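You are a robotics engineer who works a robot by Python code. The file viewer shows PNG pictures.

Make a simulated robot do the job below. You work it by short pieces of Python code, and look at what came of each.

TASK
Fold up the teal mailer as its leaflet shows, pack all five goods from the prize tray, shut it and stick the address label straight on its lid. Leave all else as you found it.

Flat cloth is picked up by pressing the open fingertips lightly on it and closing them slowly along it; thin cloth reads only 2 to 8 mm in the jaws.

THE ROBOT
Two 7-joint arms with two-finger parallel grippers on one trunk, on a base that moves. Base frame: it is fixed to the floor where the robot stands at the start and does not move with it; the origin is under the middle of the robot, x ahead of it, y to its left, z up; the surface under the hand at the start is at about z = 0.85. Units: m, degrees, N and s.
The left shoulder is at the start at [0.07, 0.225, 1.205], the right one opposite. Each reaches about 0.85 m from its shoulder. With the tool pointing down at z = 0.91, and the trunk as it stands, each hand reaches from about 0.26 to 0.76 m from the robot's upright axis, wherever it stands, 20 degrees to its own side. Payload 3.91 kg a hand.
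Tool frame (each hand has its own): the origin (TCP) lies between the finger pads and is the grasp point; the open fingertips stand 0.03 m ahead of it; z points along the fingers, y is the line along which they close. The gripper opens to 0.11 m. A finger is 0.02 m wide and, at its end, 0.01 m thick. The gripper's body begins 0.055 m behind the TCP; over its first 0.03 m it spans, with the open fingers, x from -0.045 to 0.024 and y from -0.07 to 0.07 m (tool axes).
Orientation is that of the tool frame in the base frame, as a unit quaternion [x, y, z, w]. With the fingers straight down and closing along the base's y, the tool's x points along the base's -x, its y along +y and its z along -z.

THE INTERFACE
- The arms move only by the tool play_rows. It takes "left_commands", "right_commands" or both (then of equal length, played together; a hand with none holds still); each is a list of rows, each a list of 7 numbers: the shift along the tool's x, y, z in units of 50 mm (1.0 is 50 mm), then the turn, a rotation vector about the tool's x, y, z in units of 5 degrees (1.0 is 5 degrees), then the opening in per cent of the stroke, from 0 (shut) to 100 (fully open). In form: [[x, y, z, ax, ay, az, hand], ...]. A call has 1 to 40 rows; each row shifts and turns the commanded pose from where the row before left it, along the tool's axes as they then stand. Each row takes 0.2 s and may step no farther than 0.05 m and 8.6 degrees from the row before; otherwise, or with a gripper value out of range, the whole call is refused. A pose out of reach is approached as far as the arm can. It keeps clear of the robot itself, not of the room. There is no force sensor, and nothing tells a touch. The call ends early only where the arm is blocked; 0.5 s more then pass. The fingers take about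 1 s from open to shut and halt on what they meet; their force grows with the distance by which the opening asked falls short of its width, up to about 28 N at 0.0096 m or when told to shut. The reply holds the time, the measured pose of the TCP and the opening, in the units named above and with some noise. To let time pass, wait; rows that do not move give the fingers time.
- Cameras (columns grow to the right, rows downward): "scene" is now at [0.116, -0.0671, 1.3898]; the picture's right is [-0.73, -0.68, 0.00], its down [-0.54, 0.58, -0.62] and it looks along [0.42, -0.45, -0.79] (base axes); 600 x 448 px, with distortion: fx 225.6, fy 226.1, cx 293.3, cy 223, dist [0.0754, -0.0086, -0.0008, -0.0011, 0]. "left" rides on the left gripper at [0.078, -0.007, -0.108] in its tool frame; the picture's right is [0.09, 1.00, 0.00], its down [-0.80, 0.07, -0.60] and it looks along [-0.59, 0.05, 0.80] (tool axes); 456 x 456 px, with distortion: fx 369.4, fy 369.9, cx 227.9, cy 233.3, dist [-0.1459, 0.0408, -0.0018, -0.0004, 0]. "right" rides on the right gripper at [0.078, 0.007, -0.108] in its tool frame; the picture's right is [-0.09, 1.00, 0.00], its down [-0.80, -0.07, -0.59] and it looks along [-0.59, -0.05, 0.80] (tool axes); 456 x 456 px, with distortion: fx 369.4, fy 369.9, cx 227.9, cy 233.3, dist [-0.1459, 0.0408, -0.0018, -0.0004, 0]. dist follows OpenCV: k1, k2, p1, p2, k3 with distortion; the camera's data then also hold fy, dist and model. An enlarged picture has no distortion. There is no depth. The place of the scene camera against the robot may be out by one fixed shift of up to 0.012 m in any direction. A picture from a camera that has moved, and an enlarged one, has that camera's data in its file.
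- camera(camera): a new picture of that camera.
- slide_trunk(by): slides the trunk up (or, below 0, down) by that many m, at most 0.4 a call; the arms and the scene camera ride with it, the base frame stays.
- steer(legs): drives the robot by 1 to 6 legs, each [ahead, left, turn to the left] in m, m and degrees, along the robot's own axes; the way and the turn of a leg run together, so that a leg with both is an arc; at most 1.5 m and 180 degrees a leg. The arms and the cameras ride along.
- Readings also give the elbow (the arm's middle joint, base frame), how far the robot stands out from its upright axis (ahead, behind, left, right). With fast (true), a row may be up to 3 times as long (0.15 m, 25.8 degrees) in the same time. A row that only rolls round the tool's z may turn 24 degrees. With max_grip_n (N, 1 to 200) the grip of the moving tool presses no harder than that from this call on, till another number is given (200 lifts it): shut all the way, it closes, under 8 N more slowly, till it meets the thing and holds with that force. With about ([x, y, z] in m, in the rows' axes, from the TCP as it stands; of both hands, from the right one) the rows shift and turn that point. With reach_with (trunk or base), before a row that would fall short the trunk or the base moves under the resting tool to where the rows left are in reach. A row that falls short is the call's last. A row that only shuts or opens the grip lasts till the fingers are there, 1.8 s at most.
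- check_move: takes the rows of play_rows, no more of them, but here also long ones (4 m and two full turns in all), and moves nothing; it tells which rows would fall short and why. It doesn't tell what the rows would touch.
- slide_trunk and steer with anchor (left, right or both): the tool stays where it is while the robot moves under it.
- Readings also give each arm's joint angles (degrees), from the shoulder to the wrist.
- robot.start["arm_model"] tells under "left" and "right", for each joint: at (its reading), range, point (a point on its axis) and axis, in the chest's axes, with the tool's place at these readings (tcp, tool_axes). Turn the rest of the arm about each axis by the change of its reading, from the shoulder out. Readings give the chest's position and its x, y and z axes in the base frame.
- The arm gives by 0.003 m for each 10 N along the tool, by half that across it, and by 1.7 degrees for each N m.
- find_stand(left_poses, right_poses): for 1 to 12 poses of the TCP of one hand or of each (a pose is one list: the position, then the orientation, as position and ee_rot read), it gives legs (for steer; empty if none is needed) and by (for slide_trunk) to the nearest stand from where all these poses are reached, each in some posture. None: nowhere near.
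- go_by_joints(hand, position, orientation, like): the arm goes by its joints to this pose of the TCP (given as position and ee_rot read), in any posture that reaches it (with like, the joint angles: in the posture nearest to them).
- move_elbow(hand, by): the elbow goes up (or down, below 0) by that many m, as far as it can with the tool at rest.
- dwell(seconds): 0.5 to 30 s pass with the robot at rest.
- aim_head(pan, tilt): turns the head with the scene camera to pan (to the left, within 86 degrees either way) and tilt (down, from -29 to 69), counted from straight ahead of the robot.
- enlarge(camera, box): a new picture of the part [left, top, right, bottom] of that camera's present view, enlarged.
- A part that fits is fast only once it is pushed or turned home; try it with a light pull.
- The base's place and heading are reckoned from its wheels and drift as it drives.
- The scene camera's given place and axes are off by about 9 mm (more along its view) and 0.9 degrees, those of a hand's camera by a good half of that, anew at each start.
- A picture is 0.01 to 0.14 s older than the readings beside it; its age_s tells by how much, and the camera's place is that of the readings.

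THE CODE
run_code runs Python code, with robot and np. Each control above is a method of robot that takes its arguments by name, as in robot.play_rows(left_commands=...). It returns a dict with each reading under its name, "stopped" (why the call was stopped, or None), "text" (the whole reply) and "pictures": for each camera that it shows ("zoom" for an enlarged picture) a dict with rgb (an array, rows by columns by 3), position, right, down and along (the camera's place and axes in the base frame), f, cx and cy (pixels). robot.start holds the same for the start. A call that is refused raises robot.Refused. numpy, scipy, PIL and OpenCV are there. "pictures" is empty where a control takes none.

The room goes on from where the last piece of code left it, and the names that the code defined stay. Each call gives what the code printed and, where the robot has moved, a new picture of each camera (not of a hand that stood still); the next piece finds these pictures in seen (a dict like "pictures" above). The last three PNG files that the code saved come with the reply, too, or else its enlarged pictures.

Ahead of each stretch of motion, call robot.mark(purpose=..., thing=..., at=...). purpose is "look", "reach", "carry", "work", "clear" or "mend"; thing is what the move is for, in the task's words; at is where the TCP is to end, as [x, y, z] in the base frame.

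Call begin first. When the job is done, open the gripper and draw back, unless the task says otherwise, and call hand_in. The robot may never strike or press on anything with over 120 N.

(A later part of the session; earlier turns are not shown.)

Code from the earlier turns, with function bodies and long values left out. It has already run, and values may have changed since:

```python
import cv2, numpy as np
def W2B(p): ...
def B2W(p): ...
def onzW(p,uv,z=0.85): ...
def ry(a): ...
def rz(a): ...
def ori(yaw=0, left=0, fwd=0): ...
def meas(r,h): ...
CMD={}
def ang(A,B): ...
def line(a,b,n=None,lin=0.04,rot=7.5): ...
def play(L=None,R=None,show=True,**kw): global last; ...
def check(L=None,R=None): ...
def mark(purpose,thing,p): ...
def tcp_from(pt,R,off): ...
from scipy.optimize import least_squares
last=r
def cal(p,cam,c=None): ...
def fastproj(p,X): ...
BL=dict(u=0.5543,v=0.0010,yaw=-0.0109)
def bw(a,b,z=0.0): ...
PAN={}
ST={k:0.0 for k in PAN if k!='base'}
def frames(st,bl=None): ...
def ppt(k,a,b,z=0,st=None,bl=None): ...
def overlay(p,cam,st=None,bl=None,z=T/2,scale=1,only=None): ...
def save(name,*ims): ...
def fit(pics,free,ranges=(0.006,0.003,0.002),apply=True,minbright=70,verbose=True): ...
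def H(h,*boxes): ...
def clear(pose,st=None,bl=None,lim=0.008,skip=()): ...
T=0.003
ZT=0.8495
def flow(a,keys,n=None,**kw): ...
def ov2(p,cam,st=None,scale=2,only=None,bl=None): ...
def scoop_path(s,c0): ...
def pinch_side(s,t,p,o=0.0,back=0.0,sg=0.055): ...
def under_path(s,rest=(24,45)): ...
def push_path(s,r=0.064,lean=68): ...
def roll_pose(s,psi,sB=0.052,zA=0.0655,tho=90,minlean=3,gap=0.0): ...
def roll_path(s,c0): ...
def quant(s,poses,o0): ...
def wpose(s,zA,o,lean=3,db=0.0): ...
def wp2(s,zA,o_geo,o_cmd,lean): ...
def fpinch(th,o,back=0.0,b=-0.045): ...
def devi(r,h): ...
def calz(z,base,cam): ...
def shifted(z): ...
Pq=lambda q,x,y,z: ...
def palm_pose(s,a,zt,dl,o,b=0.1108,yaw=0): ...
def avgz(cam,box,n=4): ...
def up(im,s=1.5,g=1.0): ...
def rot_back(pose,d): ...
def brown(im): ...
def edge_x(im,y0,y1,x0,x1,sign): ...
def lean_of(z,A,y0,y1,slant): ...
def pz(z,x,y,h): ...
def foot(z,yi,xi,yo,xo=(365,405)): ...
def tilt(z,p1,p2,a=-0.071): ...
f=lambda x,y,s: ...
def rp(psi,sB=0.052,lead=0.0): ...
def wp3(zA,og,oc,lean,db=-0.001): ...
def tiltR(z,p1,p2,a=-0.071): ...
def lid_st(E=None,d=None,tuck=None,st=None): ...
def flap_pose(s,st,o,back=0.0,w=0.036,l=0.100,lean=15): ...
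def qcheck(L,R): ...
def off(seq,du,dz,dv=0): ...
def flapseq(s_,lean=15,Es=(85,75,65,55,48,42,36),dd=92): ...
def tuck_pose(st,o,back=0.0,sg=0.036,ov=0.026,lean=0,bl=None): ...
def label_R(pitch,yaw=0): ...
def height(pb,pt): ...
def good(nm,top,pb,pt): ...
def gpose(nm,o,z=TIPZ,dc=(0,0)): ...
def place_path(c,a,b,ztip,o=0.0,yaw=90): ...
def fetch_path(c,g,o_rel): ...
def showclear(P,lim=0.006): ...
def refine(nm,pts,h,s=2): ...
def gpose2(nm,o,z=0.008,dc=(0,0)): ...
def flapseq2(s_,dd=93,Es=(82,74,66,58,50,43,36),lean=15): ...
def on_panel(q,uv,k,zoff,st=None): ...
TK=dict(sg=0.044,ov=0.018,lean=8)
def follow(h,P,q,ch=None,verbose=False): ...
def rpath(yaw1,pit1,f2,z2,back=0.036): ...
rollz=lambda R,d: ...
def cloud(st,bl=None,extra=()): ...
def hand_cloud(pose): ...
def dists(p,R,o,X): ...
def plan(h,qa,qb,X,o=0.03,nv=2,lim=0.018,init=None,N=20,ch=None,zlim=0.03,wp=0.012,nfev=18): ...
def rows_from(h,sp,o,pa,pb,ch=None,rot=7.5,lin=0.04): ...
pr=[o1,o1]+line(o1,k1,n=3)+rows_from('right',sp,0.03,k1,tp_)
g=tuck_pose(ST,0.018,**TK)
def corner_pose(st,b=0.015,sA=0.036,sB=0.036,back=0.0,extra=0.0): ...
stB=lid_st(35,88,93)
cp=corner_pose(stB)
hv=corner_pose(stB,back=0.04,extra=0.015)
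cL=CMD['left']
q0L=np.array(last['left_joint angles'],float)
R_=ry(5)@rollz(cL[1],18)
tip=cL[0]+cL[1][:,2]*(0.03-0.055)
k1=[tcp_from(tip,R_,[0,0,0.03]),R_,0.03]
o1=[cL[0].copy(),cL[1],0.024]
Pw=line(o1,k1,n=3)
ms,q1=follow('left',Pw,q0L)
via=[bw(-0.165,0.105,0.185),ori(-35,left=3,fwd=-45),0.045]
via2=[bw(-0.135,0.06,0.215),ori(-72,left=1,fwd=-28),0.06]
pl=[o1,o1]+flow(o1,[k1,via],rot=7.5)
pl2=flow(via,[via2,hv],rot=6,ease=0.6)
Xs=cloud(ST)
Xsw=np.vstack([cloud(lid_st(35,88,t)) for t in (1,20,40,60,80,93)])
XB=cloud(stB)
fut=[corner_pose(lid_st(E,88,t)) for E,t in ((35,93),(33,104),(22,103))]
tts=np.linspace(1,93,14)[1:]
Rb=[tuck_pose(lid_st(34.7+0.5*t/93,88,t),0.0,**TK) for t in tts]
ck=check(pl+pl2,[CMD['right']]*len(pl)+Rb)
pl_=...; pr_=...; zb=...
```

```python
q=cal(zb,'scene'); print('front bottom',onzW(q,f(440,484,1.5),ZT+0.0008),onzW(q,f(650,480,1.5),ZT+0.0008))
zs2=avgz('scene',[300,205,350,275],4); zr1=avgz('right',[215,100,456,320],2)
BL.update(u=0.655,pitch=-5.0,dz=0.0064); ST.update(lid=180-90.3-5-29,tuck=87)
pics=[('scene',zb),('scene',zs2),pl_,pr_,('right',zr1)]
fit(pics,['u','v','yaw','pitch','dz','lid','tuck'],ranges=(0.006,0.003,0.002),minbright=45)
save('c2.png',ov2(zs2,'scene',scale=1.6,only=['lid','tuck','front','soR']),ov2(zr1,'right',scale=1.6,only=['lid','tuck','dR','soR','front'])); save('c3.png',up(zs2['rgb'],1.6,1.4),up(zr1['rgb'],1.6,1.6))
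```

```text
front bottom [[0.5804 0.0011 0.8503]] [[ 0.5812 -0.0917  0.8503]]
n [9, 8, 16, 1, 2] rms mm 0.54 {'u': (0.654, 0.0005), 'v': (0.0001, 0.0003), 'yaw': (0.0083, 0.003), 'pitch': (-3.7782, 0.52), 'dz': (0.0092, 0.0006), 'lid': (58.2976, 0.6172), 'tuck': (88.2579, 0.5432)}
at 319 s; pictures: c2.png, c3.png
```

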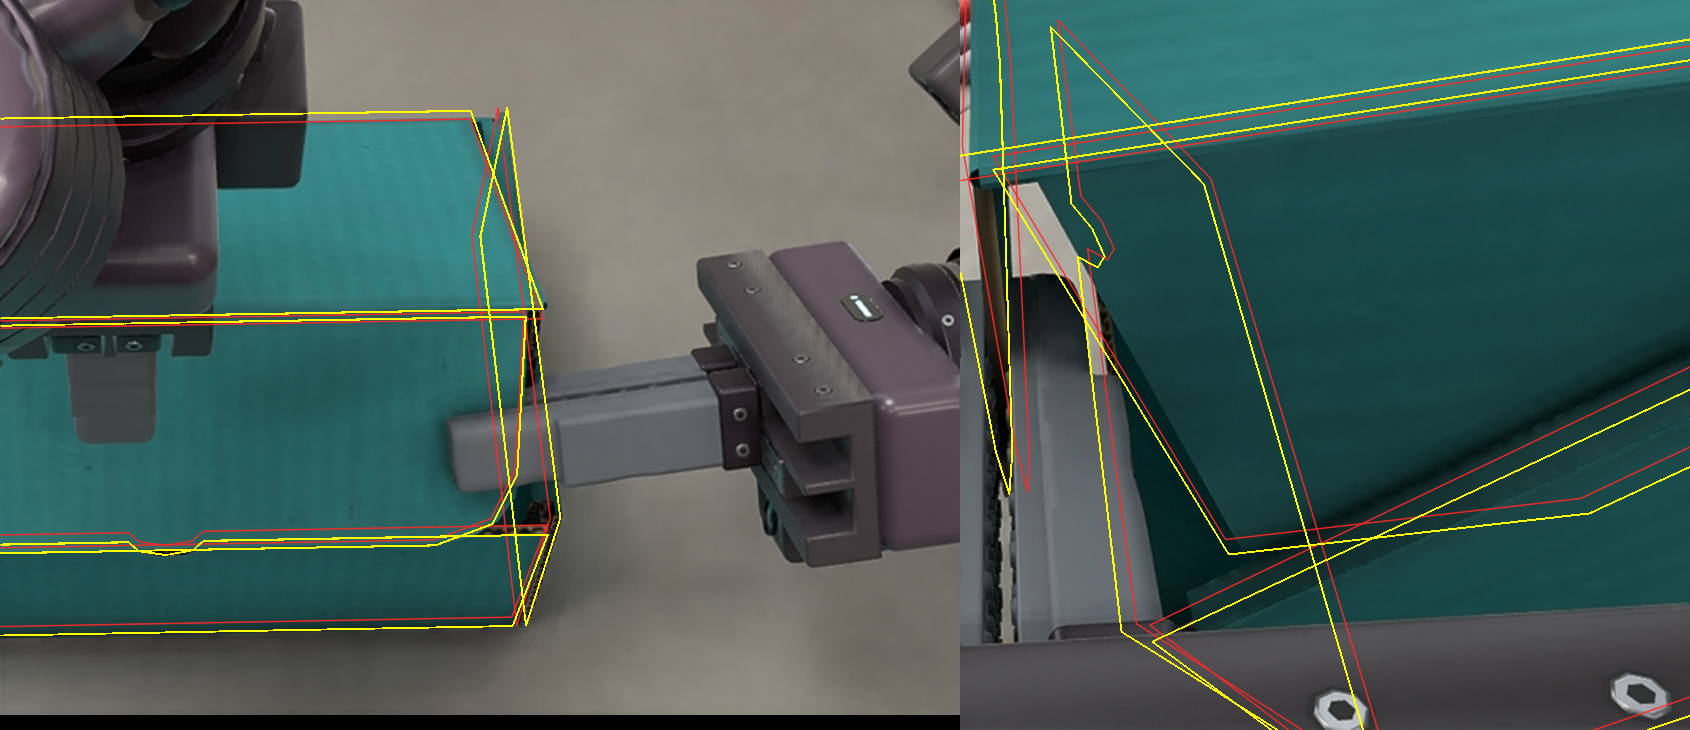

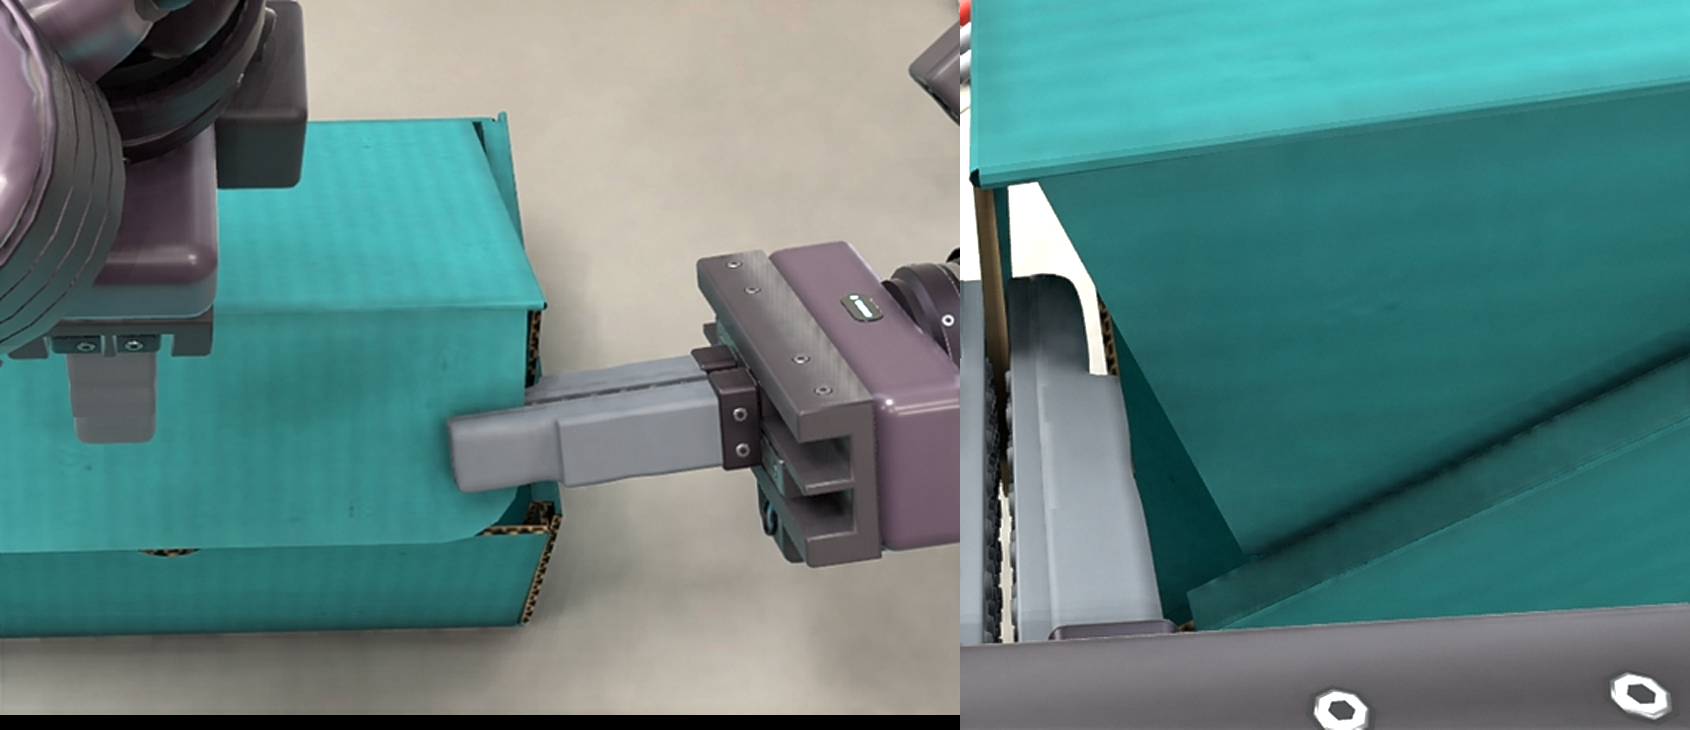

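```python
C=ppt('tuck',0.2935,0.015,0); print('crease fit',C-[0,0,ZT])
pm,Rm,_=meas(last,'right'); Rp,t_=frames(ST)['tuck']; print('right tip in tuck coords',Rp.T@(pm+Rm[:,2]*0.03-t_)-[0.2935,-0.0993,0], 'angle',np.degrees(np.arcsin(Rm[:,0]@Rp[:,2])))
# crease as seen by left + scene cameras
zl1=avgz('left',[140,100,330,290],2)
save('c2.png',ov2(zl1,'left',scale=1.8,only=['lid','tuck']))
print('tuck tip',ppt('tuck',0.3657,0.03,-T/2)-[0,0,ZT],'front top inner',ppt('front',-0.1517,0.03,T/2)-[0,0,ZT])
cp=corner_pose(ST); print(cp[0],cp[2],np.degrees(np.arccos(-cp[1][2,2])))
```

```text
crease fit [0.5951 0.0146 0.1587]
right tip in tuck coords [0.0417 0.0196 0.0007] angle 3.316742932589663
tuck tip [0.5582 0.0293 0.0965] front top inner [0.5715 0.0294 0.0836]
[0.5934 0.0146 1.0139] 0.053768595207306515 16.504689595173758
at 319 s; pictures: c2.png
```

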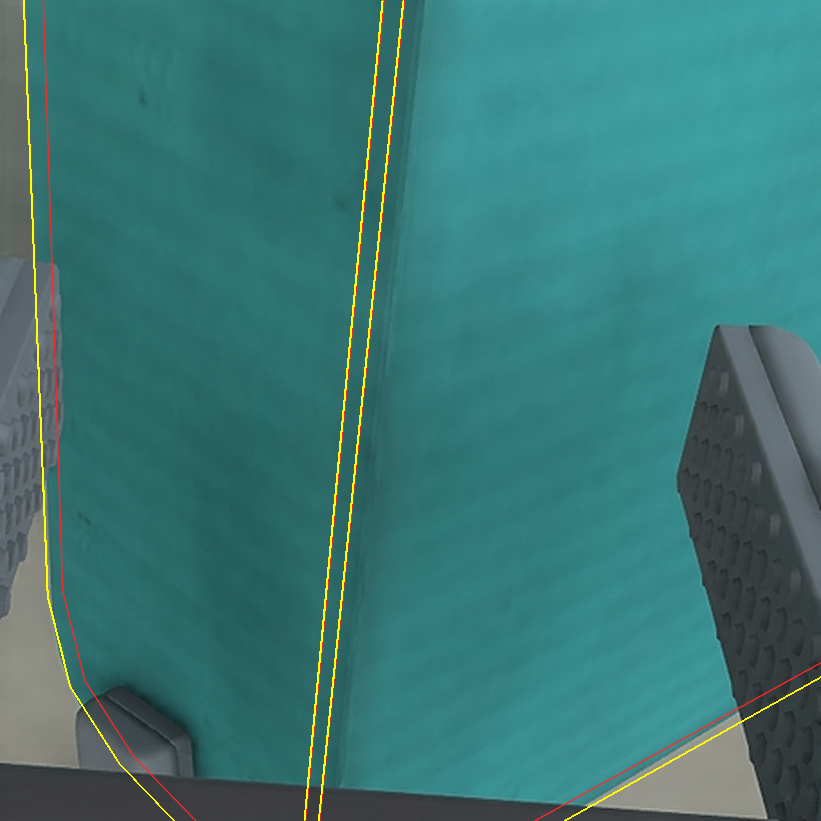

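```python
sh=np.array([0.002,0,0])
g0=corner_pose(ST,extra=0.007); g0[0]=g0[0]+sh+np.array([0.001,0.001,-0.001]); g1=[g0[0],g0[1],g0[2]-0.0095]
pl=flow(CMD['left'],[g0],n=3,ease=0.5)+[g1,g1]
c=CMD['right']; nout=frames(ST)['tuck'][0]@np.array([0,0,-1.])
o1=[c[0]+nout*0.0015,c[1],0.009]; w1=[o1[0]-c[1][:,2]*0.04,c[1],0.009]
pr=[o1,o1]+line(o1,w1,n=2)
ck=check(pl+[g1]*4,[c]*len(pl)+pr)
mark('reach','mailer lid and tuck flap (front corner)',g0[0]); r=play(L=pl)
pr_=H('right')[0]; save('c2.png',up(pr_[1]['rgb'],1.6,1.3),up(H('left')[0][1]['rgb'],1.6))
```

```text
every row is in reach
left p [0.5944 0.0134 1.0135] d_mm [-1.9 -2.2  0.6] drot [ 0.3 -0.1  0. ] open 0.0514 q [18.9, -1.3, -32.4, 97.6, -0.6, -100.1, -56.7]
right p [ 0.5789 -0.1101  0.9744] d_mm [ 0.7  1.6 -2.3] drot [ 0.2  0.5 -0.3] open 0.0020 q [66.9, 33.8, -134.6, 56.6, 62.4, 57.9, -49.5]
t 320.6 stopped None chest [ 0.0815 -0.0039  1.3475]
at 321 s; pictures: scene, left, c2.png
```

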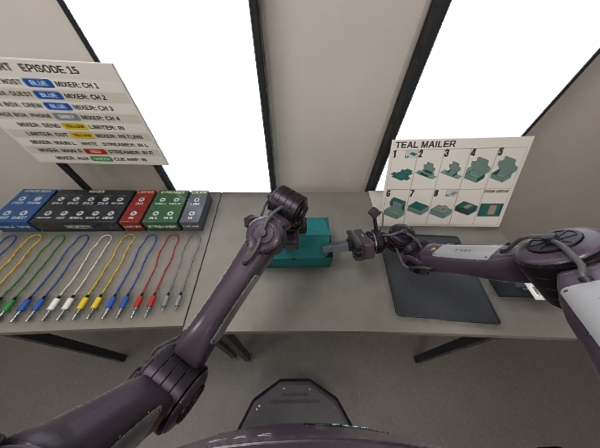

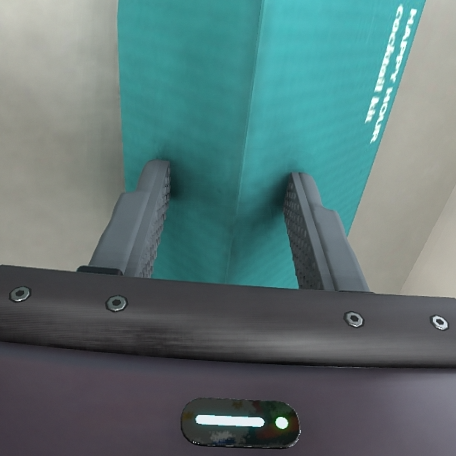

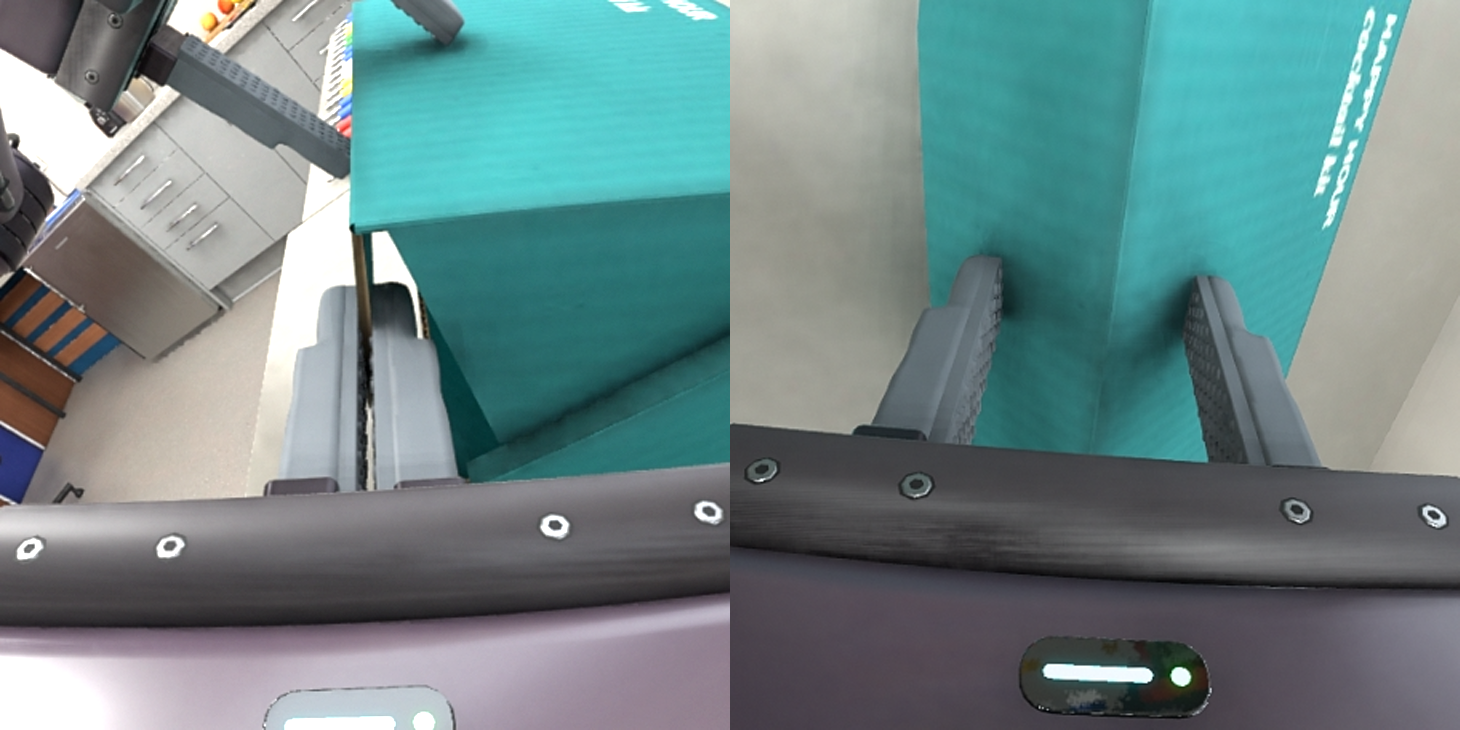

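```python
import inspect
ps=robot.camera(camera='scene')['pictures']['scene']
pl=robot.camera(camera='left')['pictures']['left']
prr=robot.camera(camera='right')['pictures']['right']
save('c1.png',up(ps['rgb'],1.8))
save('c2.png',overlay(pl,'left',scale=1.6),overlay(prr,'right',scale=1.6))
```

```text
at 321 s; pictures: c1.png, c2.png
```

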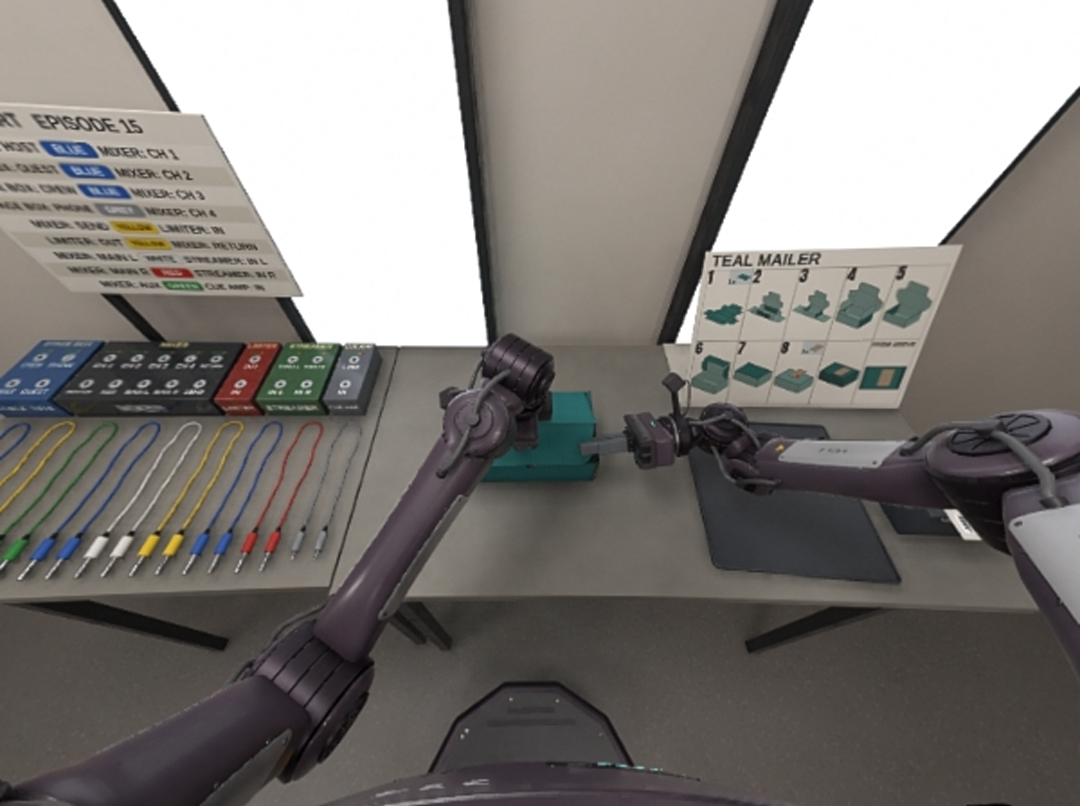

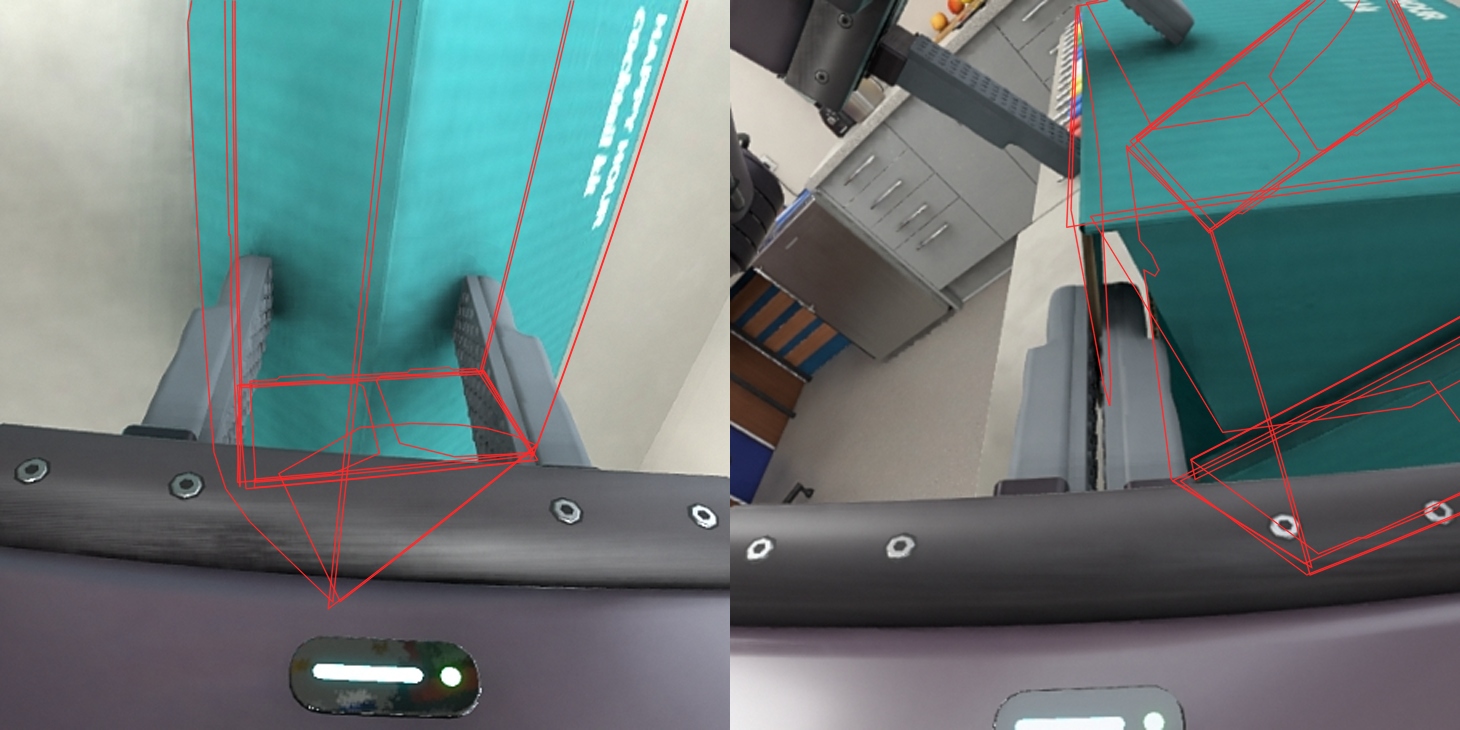

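```python
print(qcheck(None,pr))
mark('clear','teal mailer tuck',pr[-1][0])
r=play(R=pr)
ps=robot.camera(camera='scene')['pictures']['scene']
pl=robot.camera(camera='left')['pictures']['left']
prr=robot.camera(camera='right')['pictures']['right']
save('c2.png',overlay(pl,'left',scale=1.6),overlay(prr,'right',scale=1.6))
```

```text
every row is in reach
left p [0.5949 0.0141 1.014 ] d_mm [-1.5 -1.5  1.1] drot [ 0.1 -0.   0.1] open 0.0514 q [18.8, -1.4, -32.1, 97.4, -0.6, -99.9, -56.8]
right p [ 0.58   -0.1504  0.9783] d_mm [-0.4  0.9 -3.9] drot [-0.2  0.6  0.1] open 0.0074 q [64.5, 38.5, -128.0, 55.2, 60.0, 66.0, -50.2]
t 321.9 stopped None chest [ 0.081  -0.0048  1.3483]
at 322 s; pictures: scene, right, c2.png
```

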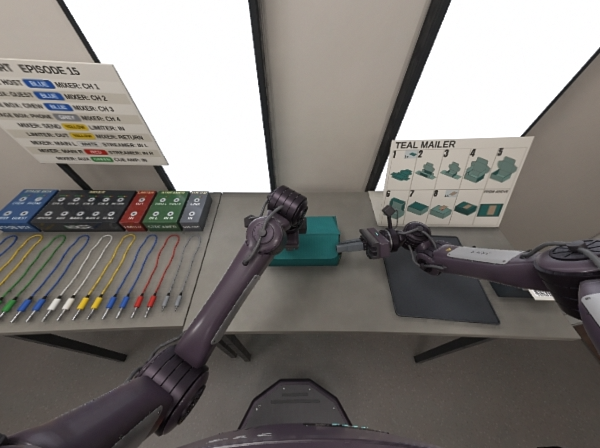

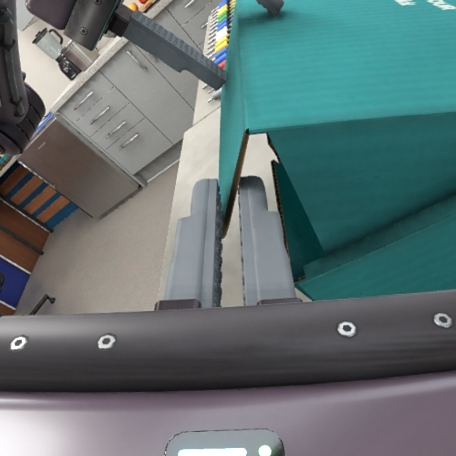

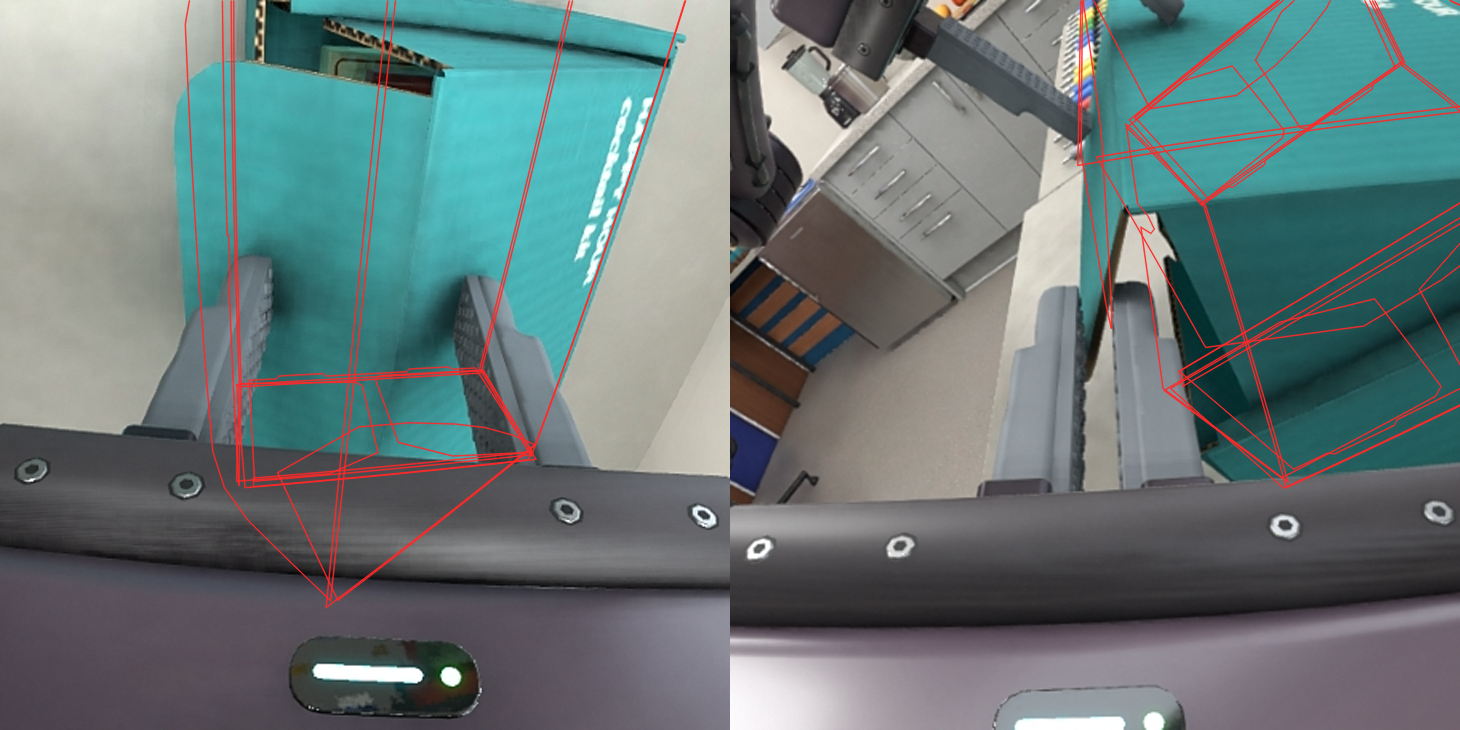

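```python
BL0=dict(BL); ST0=dict(ST)
BL.update(pitch=0,dz=0,v=-0.035,u=0.654); ST.update(lid=57,tuck=78)
zs=avgz('scene',[250,190,380,290],3)
zl=avgz('left',[0,0,456,456],2); zr=avgz('right',[0,0,456,456],2)
pics=[('scene',zs),('left',zl),('right',zr)]
fit(pics,['u','v','yaw','lid','tuck'],ranges=(0.015,0.008,0.004,0.002),minbright=45)
save('c1.png',overlay(zs,'scene'))
save('c2.png',overlay(zl,'left'),overlay(zr,'right'))
print(zs['rgb'].shape,zl['rgb'].shape)
```

```text
n [8, 17, 1] rms mm 0.67 {'u': (0.6666, 0.0007), 'v': (-0.0343, 0.0003), 'yaw': (-0.0458, 0.0034), 'lid': (66.7094, 0.7715), 'tuck': (64.7353, 0.914)}
(447, 600, 3) (456, 456, 3)
at 322 s; pictures: c1.png, c2.png
```

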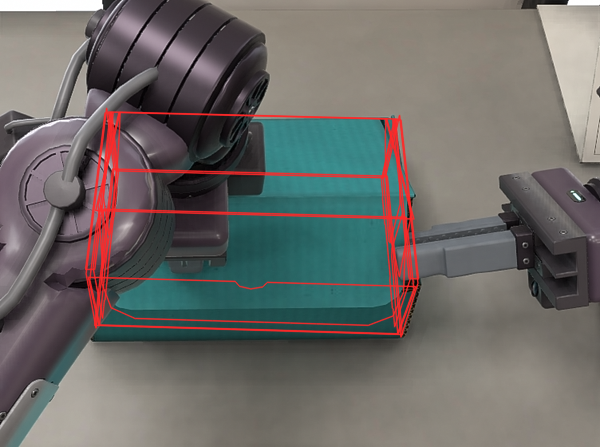

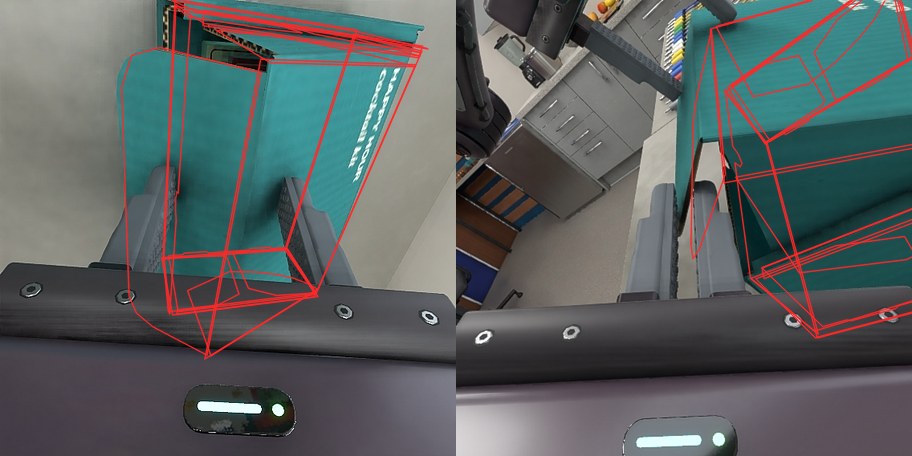

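```python
zl=avgz('left',[90,0,440,200],2); zr=avgz('right',[150,80,456,330],2); zs=avgz('scene',[262,205,362,280],4)
print(zl['rgb'].shape,zr['rgb'].shape,zs['rgb'].shape)
save('c1.png',up(zl['rgb'],2.4)); save('c2.png',up(zr['rgb'],2,1.5)); save('c3.png',up(zs['rgb'],1.6,1.4))
for k,v in PAN.items(): print(k,v['par'],v.get('h'),np.round(v['poly'],4).tolist())
```

```text
(456, 456, 3) (456, 456, 3) (447, 600, 3)
base None None [[-0.0735, -0.115], [-0.0735, 0.115], [0.0735, 0.115], [0.0735, -0.115]]
front base ((-0.0735, 0), (0, 1)) [[-0.0735, -0.1122], [-0.0735, 0.1122], [-0.1517, 0.1122], [-0.1517, 0.011], [-0.1445, 0.008], [-0.141, 0.0], [-0.1445, -0.008], [-0.1517, -0.011], [-0.1517, -0.1122]]
back base ((0.0735, 0), (0, -1)) [[0.0735, -0.1122], [0.0735, 0.1122], [0.1505, 0.1122], [0.1505, -0.1122]]
lid back ((0.1505, 0), (0, -1)) [[0.1505, -0.1042], [0.1505, 0.1042], [0.2935, 0.1042], [0.2935, -0.1042]]
tuck lid ((0.2935, 0), (0, -1)) [[0.2935, -0.0993], [0.2935, 0.0993], [0.343, 0.0993], [0.359, 0.093], [0.3657, 0.077], [0.3657, -0.077], [0.359, -0.093], [0.343, -0.0993]]
efL front ((0, 0.1122), (1, 0)) [[-0.0765, 0.1122], [-0.0765, 0.178], [-0.08, 0.1816], [-0.134, 0.1816], [-0.147, 0.156], [-0.1498, 0.1122]]
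ebL back ((0, 0.1122), (1, 0)) [[0.0765, 0.1122], [0.0765, 0.178], [0.08, 0.1815], [0.133, 0.1815], [0.146, 0.156], [0.1488, 0.1122]]
soL base ((0, 0.115), (1, 0)) [[-0.075, 0.115], [-0.075, 0.193], [0.075, 0.193], [0.075, 0.115]]
stL soL ((0, 0.193), (1, 0)) [[-0.071, 0.193], [-0.071, 0.1995], [0.071, 0.1995], [0.071, 0.193]]
siL stL ((0, 0.1995), (1, 0)) [[-0.0705, 0.1995], [-0.068, 0.2755], [-0.053, 0.2755], [-0.051, 0.278], [-0.026, 0.278], [-0.024, 0.2755], [0.024, 0.2755], [0.026, 0.278], [0.051, 0.278], [0.053, 0.2755], [0.068, 0.2755], [0.0705, 0.1995]]
dL lid ((0, 0.1042), (1, 0)) [[0.1525, 0.1042], [0.155, 0.116], [0.162, 0.13], [0.172, 0.142], [0.19, 0.158], [0.213, 0.1725], [0.2645, 0.1725], [0.2885, 0.1042]]
efR front ((0, -0.1122), (-1, 0)) [[-0.0765, -0.1122], [-0.0765, -0.178], [-0.08, -0.1816], [-0.134, -0.1816], [-0.147, -0.156], [-0.1498, -0.1122]]
ebR back ((0, -0.1122), (-1, 0)) [[0.0765, -0.1122], [0.0765, -0.178], [0.08, -0.1815], [0.133, -0.1815], [0.146, -0.156], [0.1488, -0.1122]]
soR base ((0, -0.115), (-1, 0)) [[-0.075, -0.115], [-0.075, -0.193], [0.075, -0.193], [0.075, -0.115]]
stR soR ((0, -0.193), (-1, 0)) [[-0.071, -0.193], [-0.071, -0.1995], [0.071, -0.1995], [0.071, -0.193]]
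siR stR ((0, -0.1995), (-1, 0)) [[-0.0705, -0.1995], [-0.068, -0.2755], [-0.053, -0.2755], [-0.051, -0.278], [-0.026, -0.278], [-0.024, -0.2755], [0.024, -0.2755], [0.026, -0.278], [0.051, -0.278], [0.053, -0.2755], [0.068, -0.2755], [0.0705, -0.1995]]
dR lid ((0, -0.1042), (-1, 0)) [[0.1525, -0.1042], [0.155, -0.116], [0.162, -0.13], [0.172, -0.142], [0.19, -0.158], [0.213, -0.1725], [0.2645, -0.1725], [0.2885, -0.1042]]
at 322 s; pictures: c1.png, c2.png, c3.png
```

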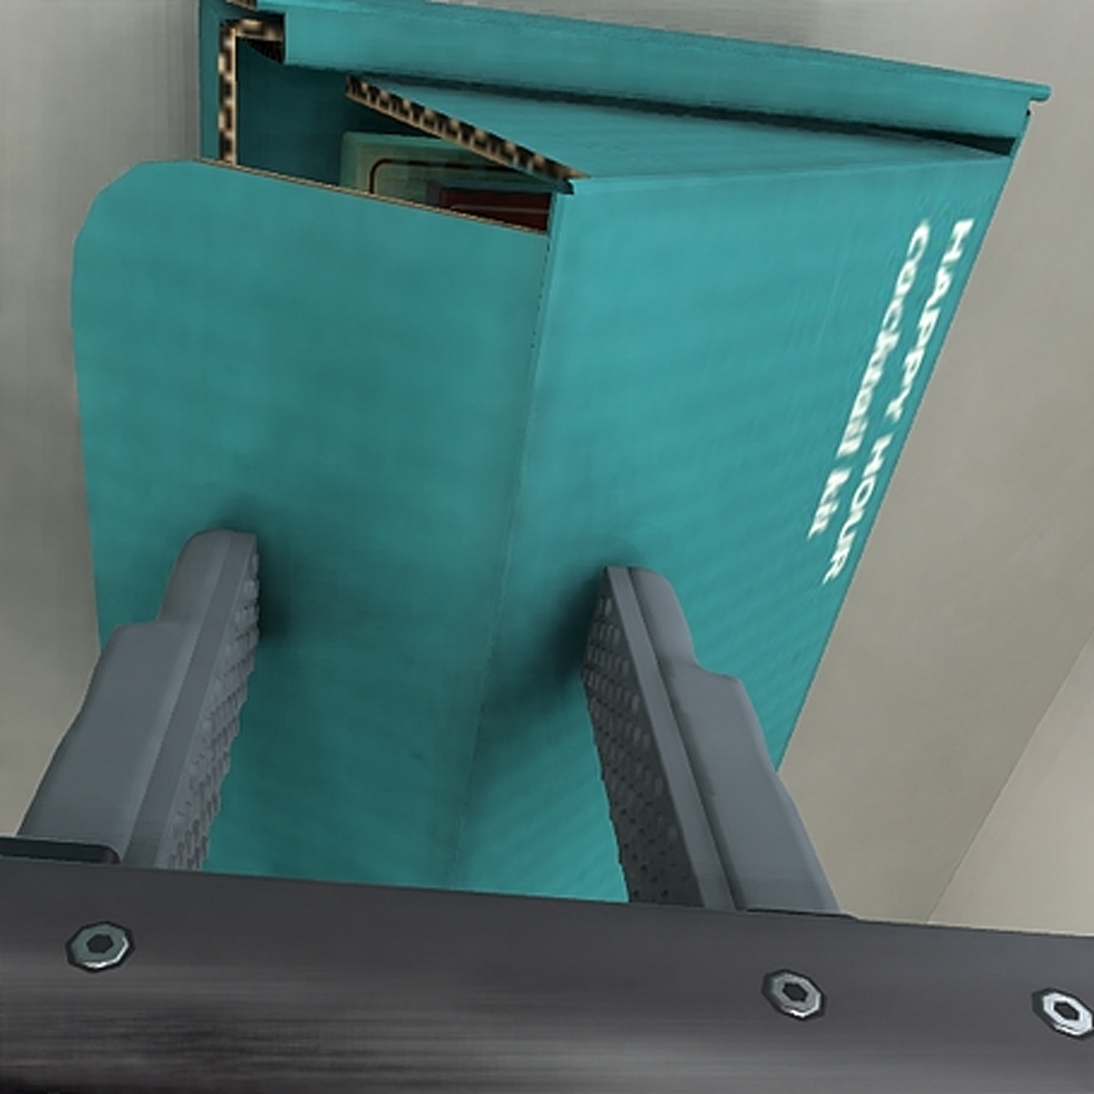

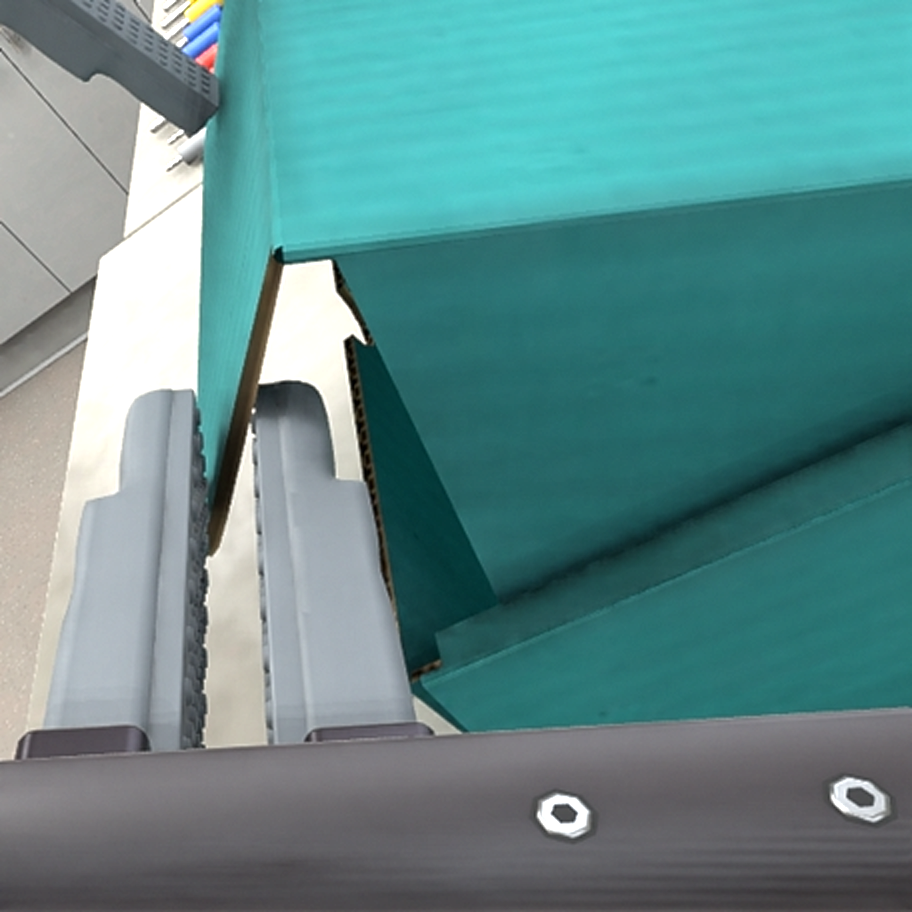

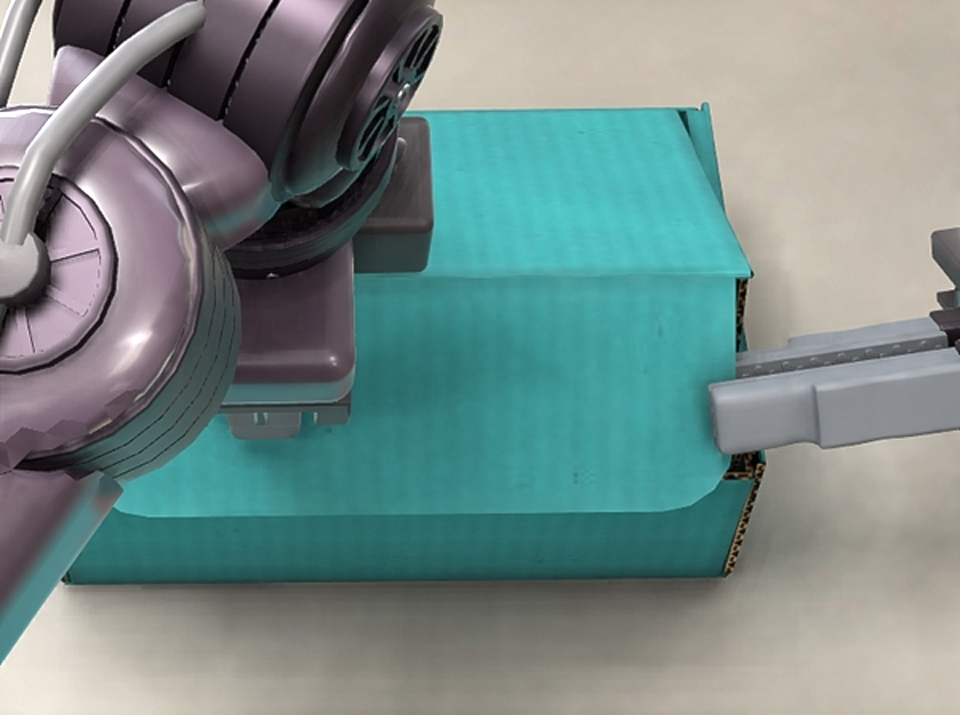

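```python
def pfit(obs,free,apply=True,prior={}):
    st=dict(ST);bl=dict(BL)
    sc={'u':1,'v':1,'dz':1,'yaw':1}
    x0=np.array([ (bl.get(k,0) if k in('u','v','yaw','dz','pitch','roll') else st[k]) for k in free],float)
    def setx(x):
        for k,v in zip(free,x): (bl if k in('u','v','yaw','dz','pitch','roll') else st)[k]=float(v)
    def res(x,pr_=False):
        setx(x); out=[]
        for cam,p,s,pts in obs:
            q=cal(p,cam)
            for (k,a,b,z,px,py) in pts:
                uv,d=fastproj(q,W2B(ppt(k,a,b,z,st=st,bl=bl)[None]))
                e=(uv[0]-((np.array([px,py])+0.5)/s-0.5))*d[0]/q['f']*1000
                if pr_: print(cam,k,a,b,np.round(e,1))
                out+=list(e)
        for k,(m,sd) in prior.items(): out.append(((bl if k in bl else st)[k]-m)/sd)
        return np.array(out)
    s=least_squares(res,x0,loss='soft_l1',x_scale=[0.001 if k in('u','v','dz') else 0.01 if k=='yaw' else 1 for k in free]); res(s.x,True)
    sd=np.sqrt(np.diag(np.linalg.pinv(s.jac.T@s.jac)))
    print({k:(round(float(v),4),round(float(e),4)) for k,v,e in zip(free,s.x,sd)})
    if apply: ST.update(st);BL.update(bl)
    return st,bl
h=-T/2
obs=[('left',zl,2.4,[('lid',0.2935,0.1042,h,568,192),('lid',0.1505,0.1042,h,1012,157),('tuck',0.2935,0.0993,h,548,234),('soL',0.075,0.193,0,1049,90),('front',-0.1517,0.1122,0,226,20)]),
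('right',zr,2,[('lid',0.2935,-0.1042,h,280,255),('stR',-0.071,-0.1995,h,437,633),('stR',-0.071,-0.193,h,440,662),('front',-0.1517,-0.011,0,350,340)]),
('scene',zs,1.6,[('base',-0.075,-0.115,0,725,577),('base',-0.075,0.115,0,62,582),('lid',0.2935,-0.1042,h,752,274),('lid',0.1505,-0.1042,h,677,109),('soR',0.075,-0.193,0,706,103),('soR',-0.075,-0.193,0,764,464)])]
BL.update(u=0.654,v=-0.035,yaw=0,pitch=0,roll=0,dz=0); ST.update(lid=57,tuck=78)
pfit(obs,['u','v','yaw','pitch','roll','dz','lid','tuck'])
save('c1.png',overlay(zl,'left',scale=1.5),overlay(zr,'right',scale=1.5)); save('c3.png',overlay(zs,'scene',scale=1.6))
```

```text
left lid 0.2935 0.1042 [-0.5 -0.2]
left lid 0.1505 0.1042 [0.3 2. ]
left tuck 0.2935 0.0993 [-0.   0.4]
left soL 0.075 0.193 [-1.3  2.6]
left front -0.1517 0.1122 [-0.2  0.8]
right lid 0.2935 -0.1042 [ 1.1 -0.6]
right stR -0.071 -0.1995 [-0.9  0.5]
right stR -0.071 -0.193 [-0.2  1.1]
right front -0.1517 -0.011 [-0.2 -1.2]
scene base -0.075 -0.115 [-0.9  0.2]
scene base -0.075 0.115 [ 0.3 -0. ]
scene lid 0.2935 -0.1042 [-1.3  0. ]
scene lid 0.1505 -0.1042 [-1.1 -1.6]
scene soR 0.075 -0.193 [-0.9 -0.2]
scene soR -0.075 -0.193 [-2.1  0.3]
{'u': (0.66, 0.0007), 'v': (-0.0301, 0.0006), 'yaw': (-0.0091, 0.0035), 'pitch': (-0.5755, 0.5338), 'roll': (-0.4174, 0.2575), 'dz': (0.0021, 0.0007), 'lid': (59.9152, 0.5375), 'tuck': (42.377, 48.4574)}
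at 322 s; pictures: c1.png, c3.png
```

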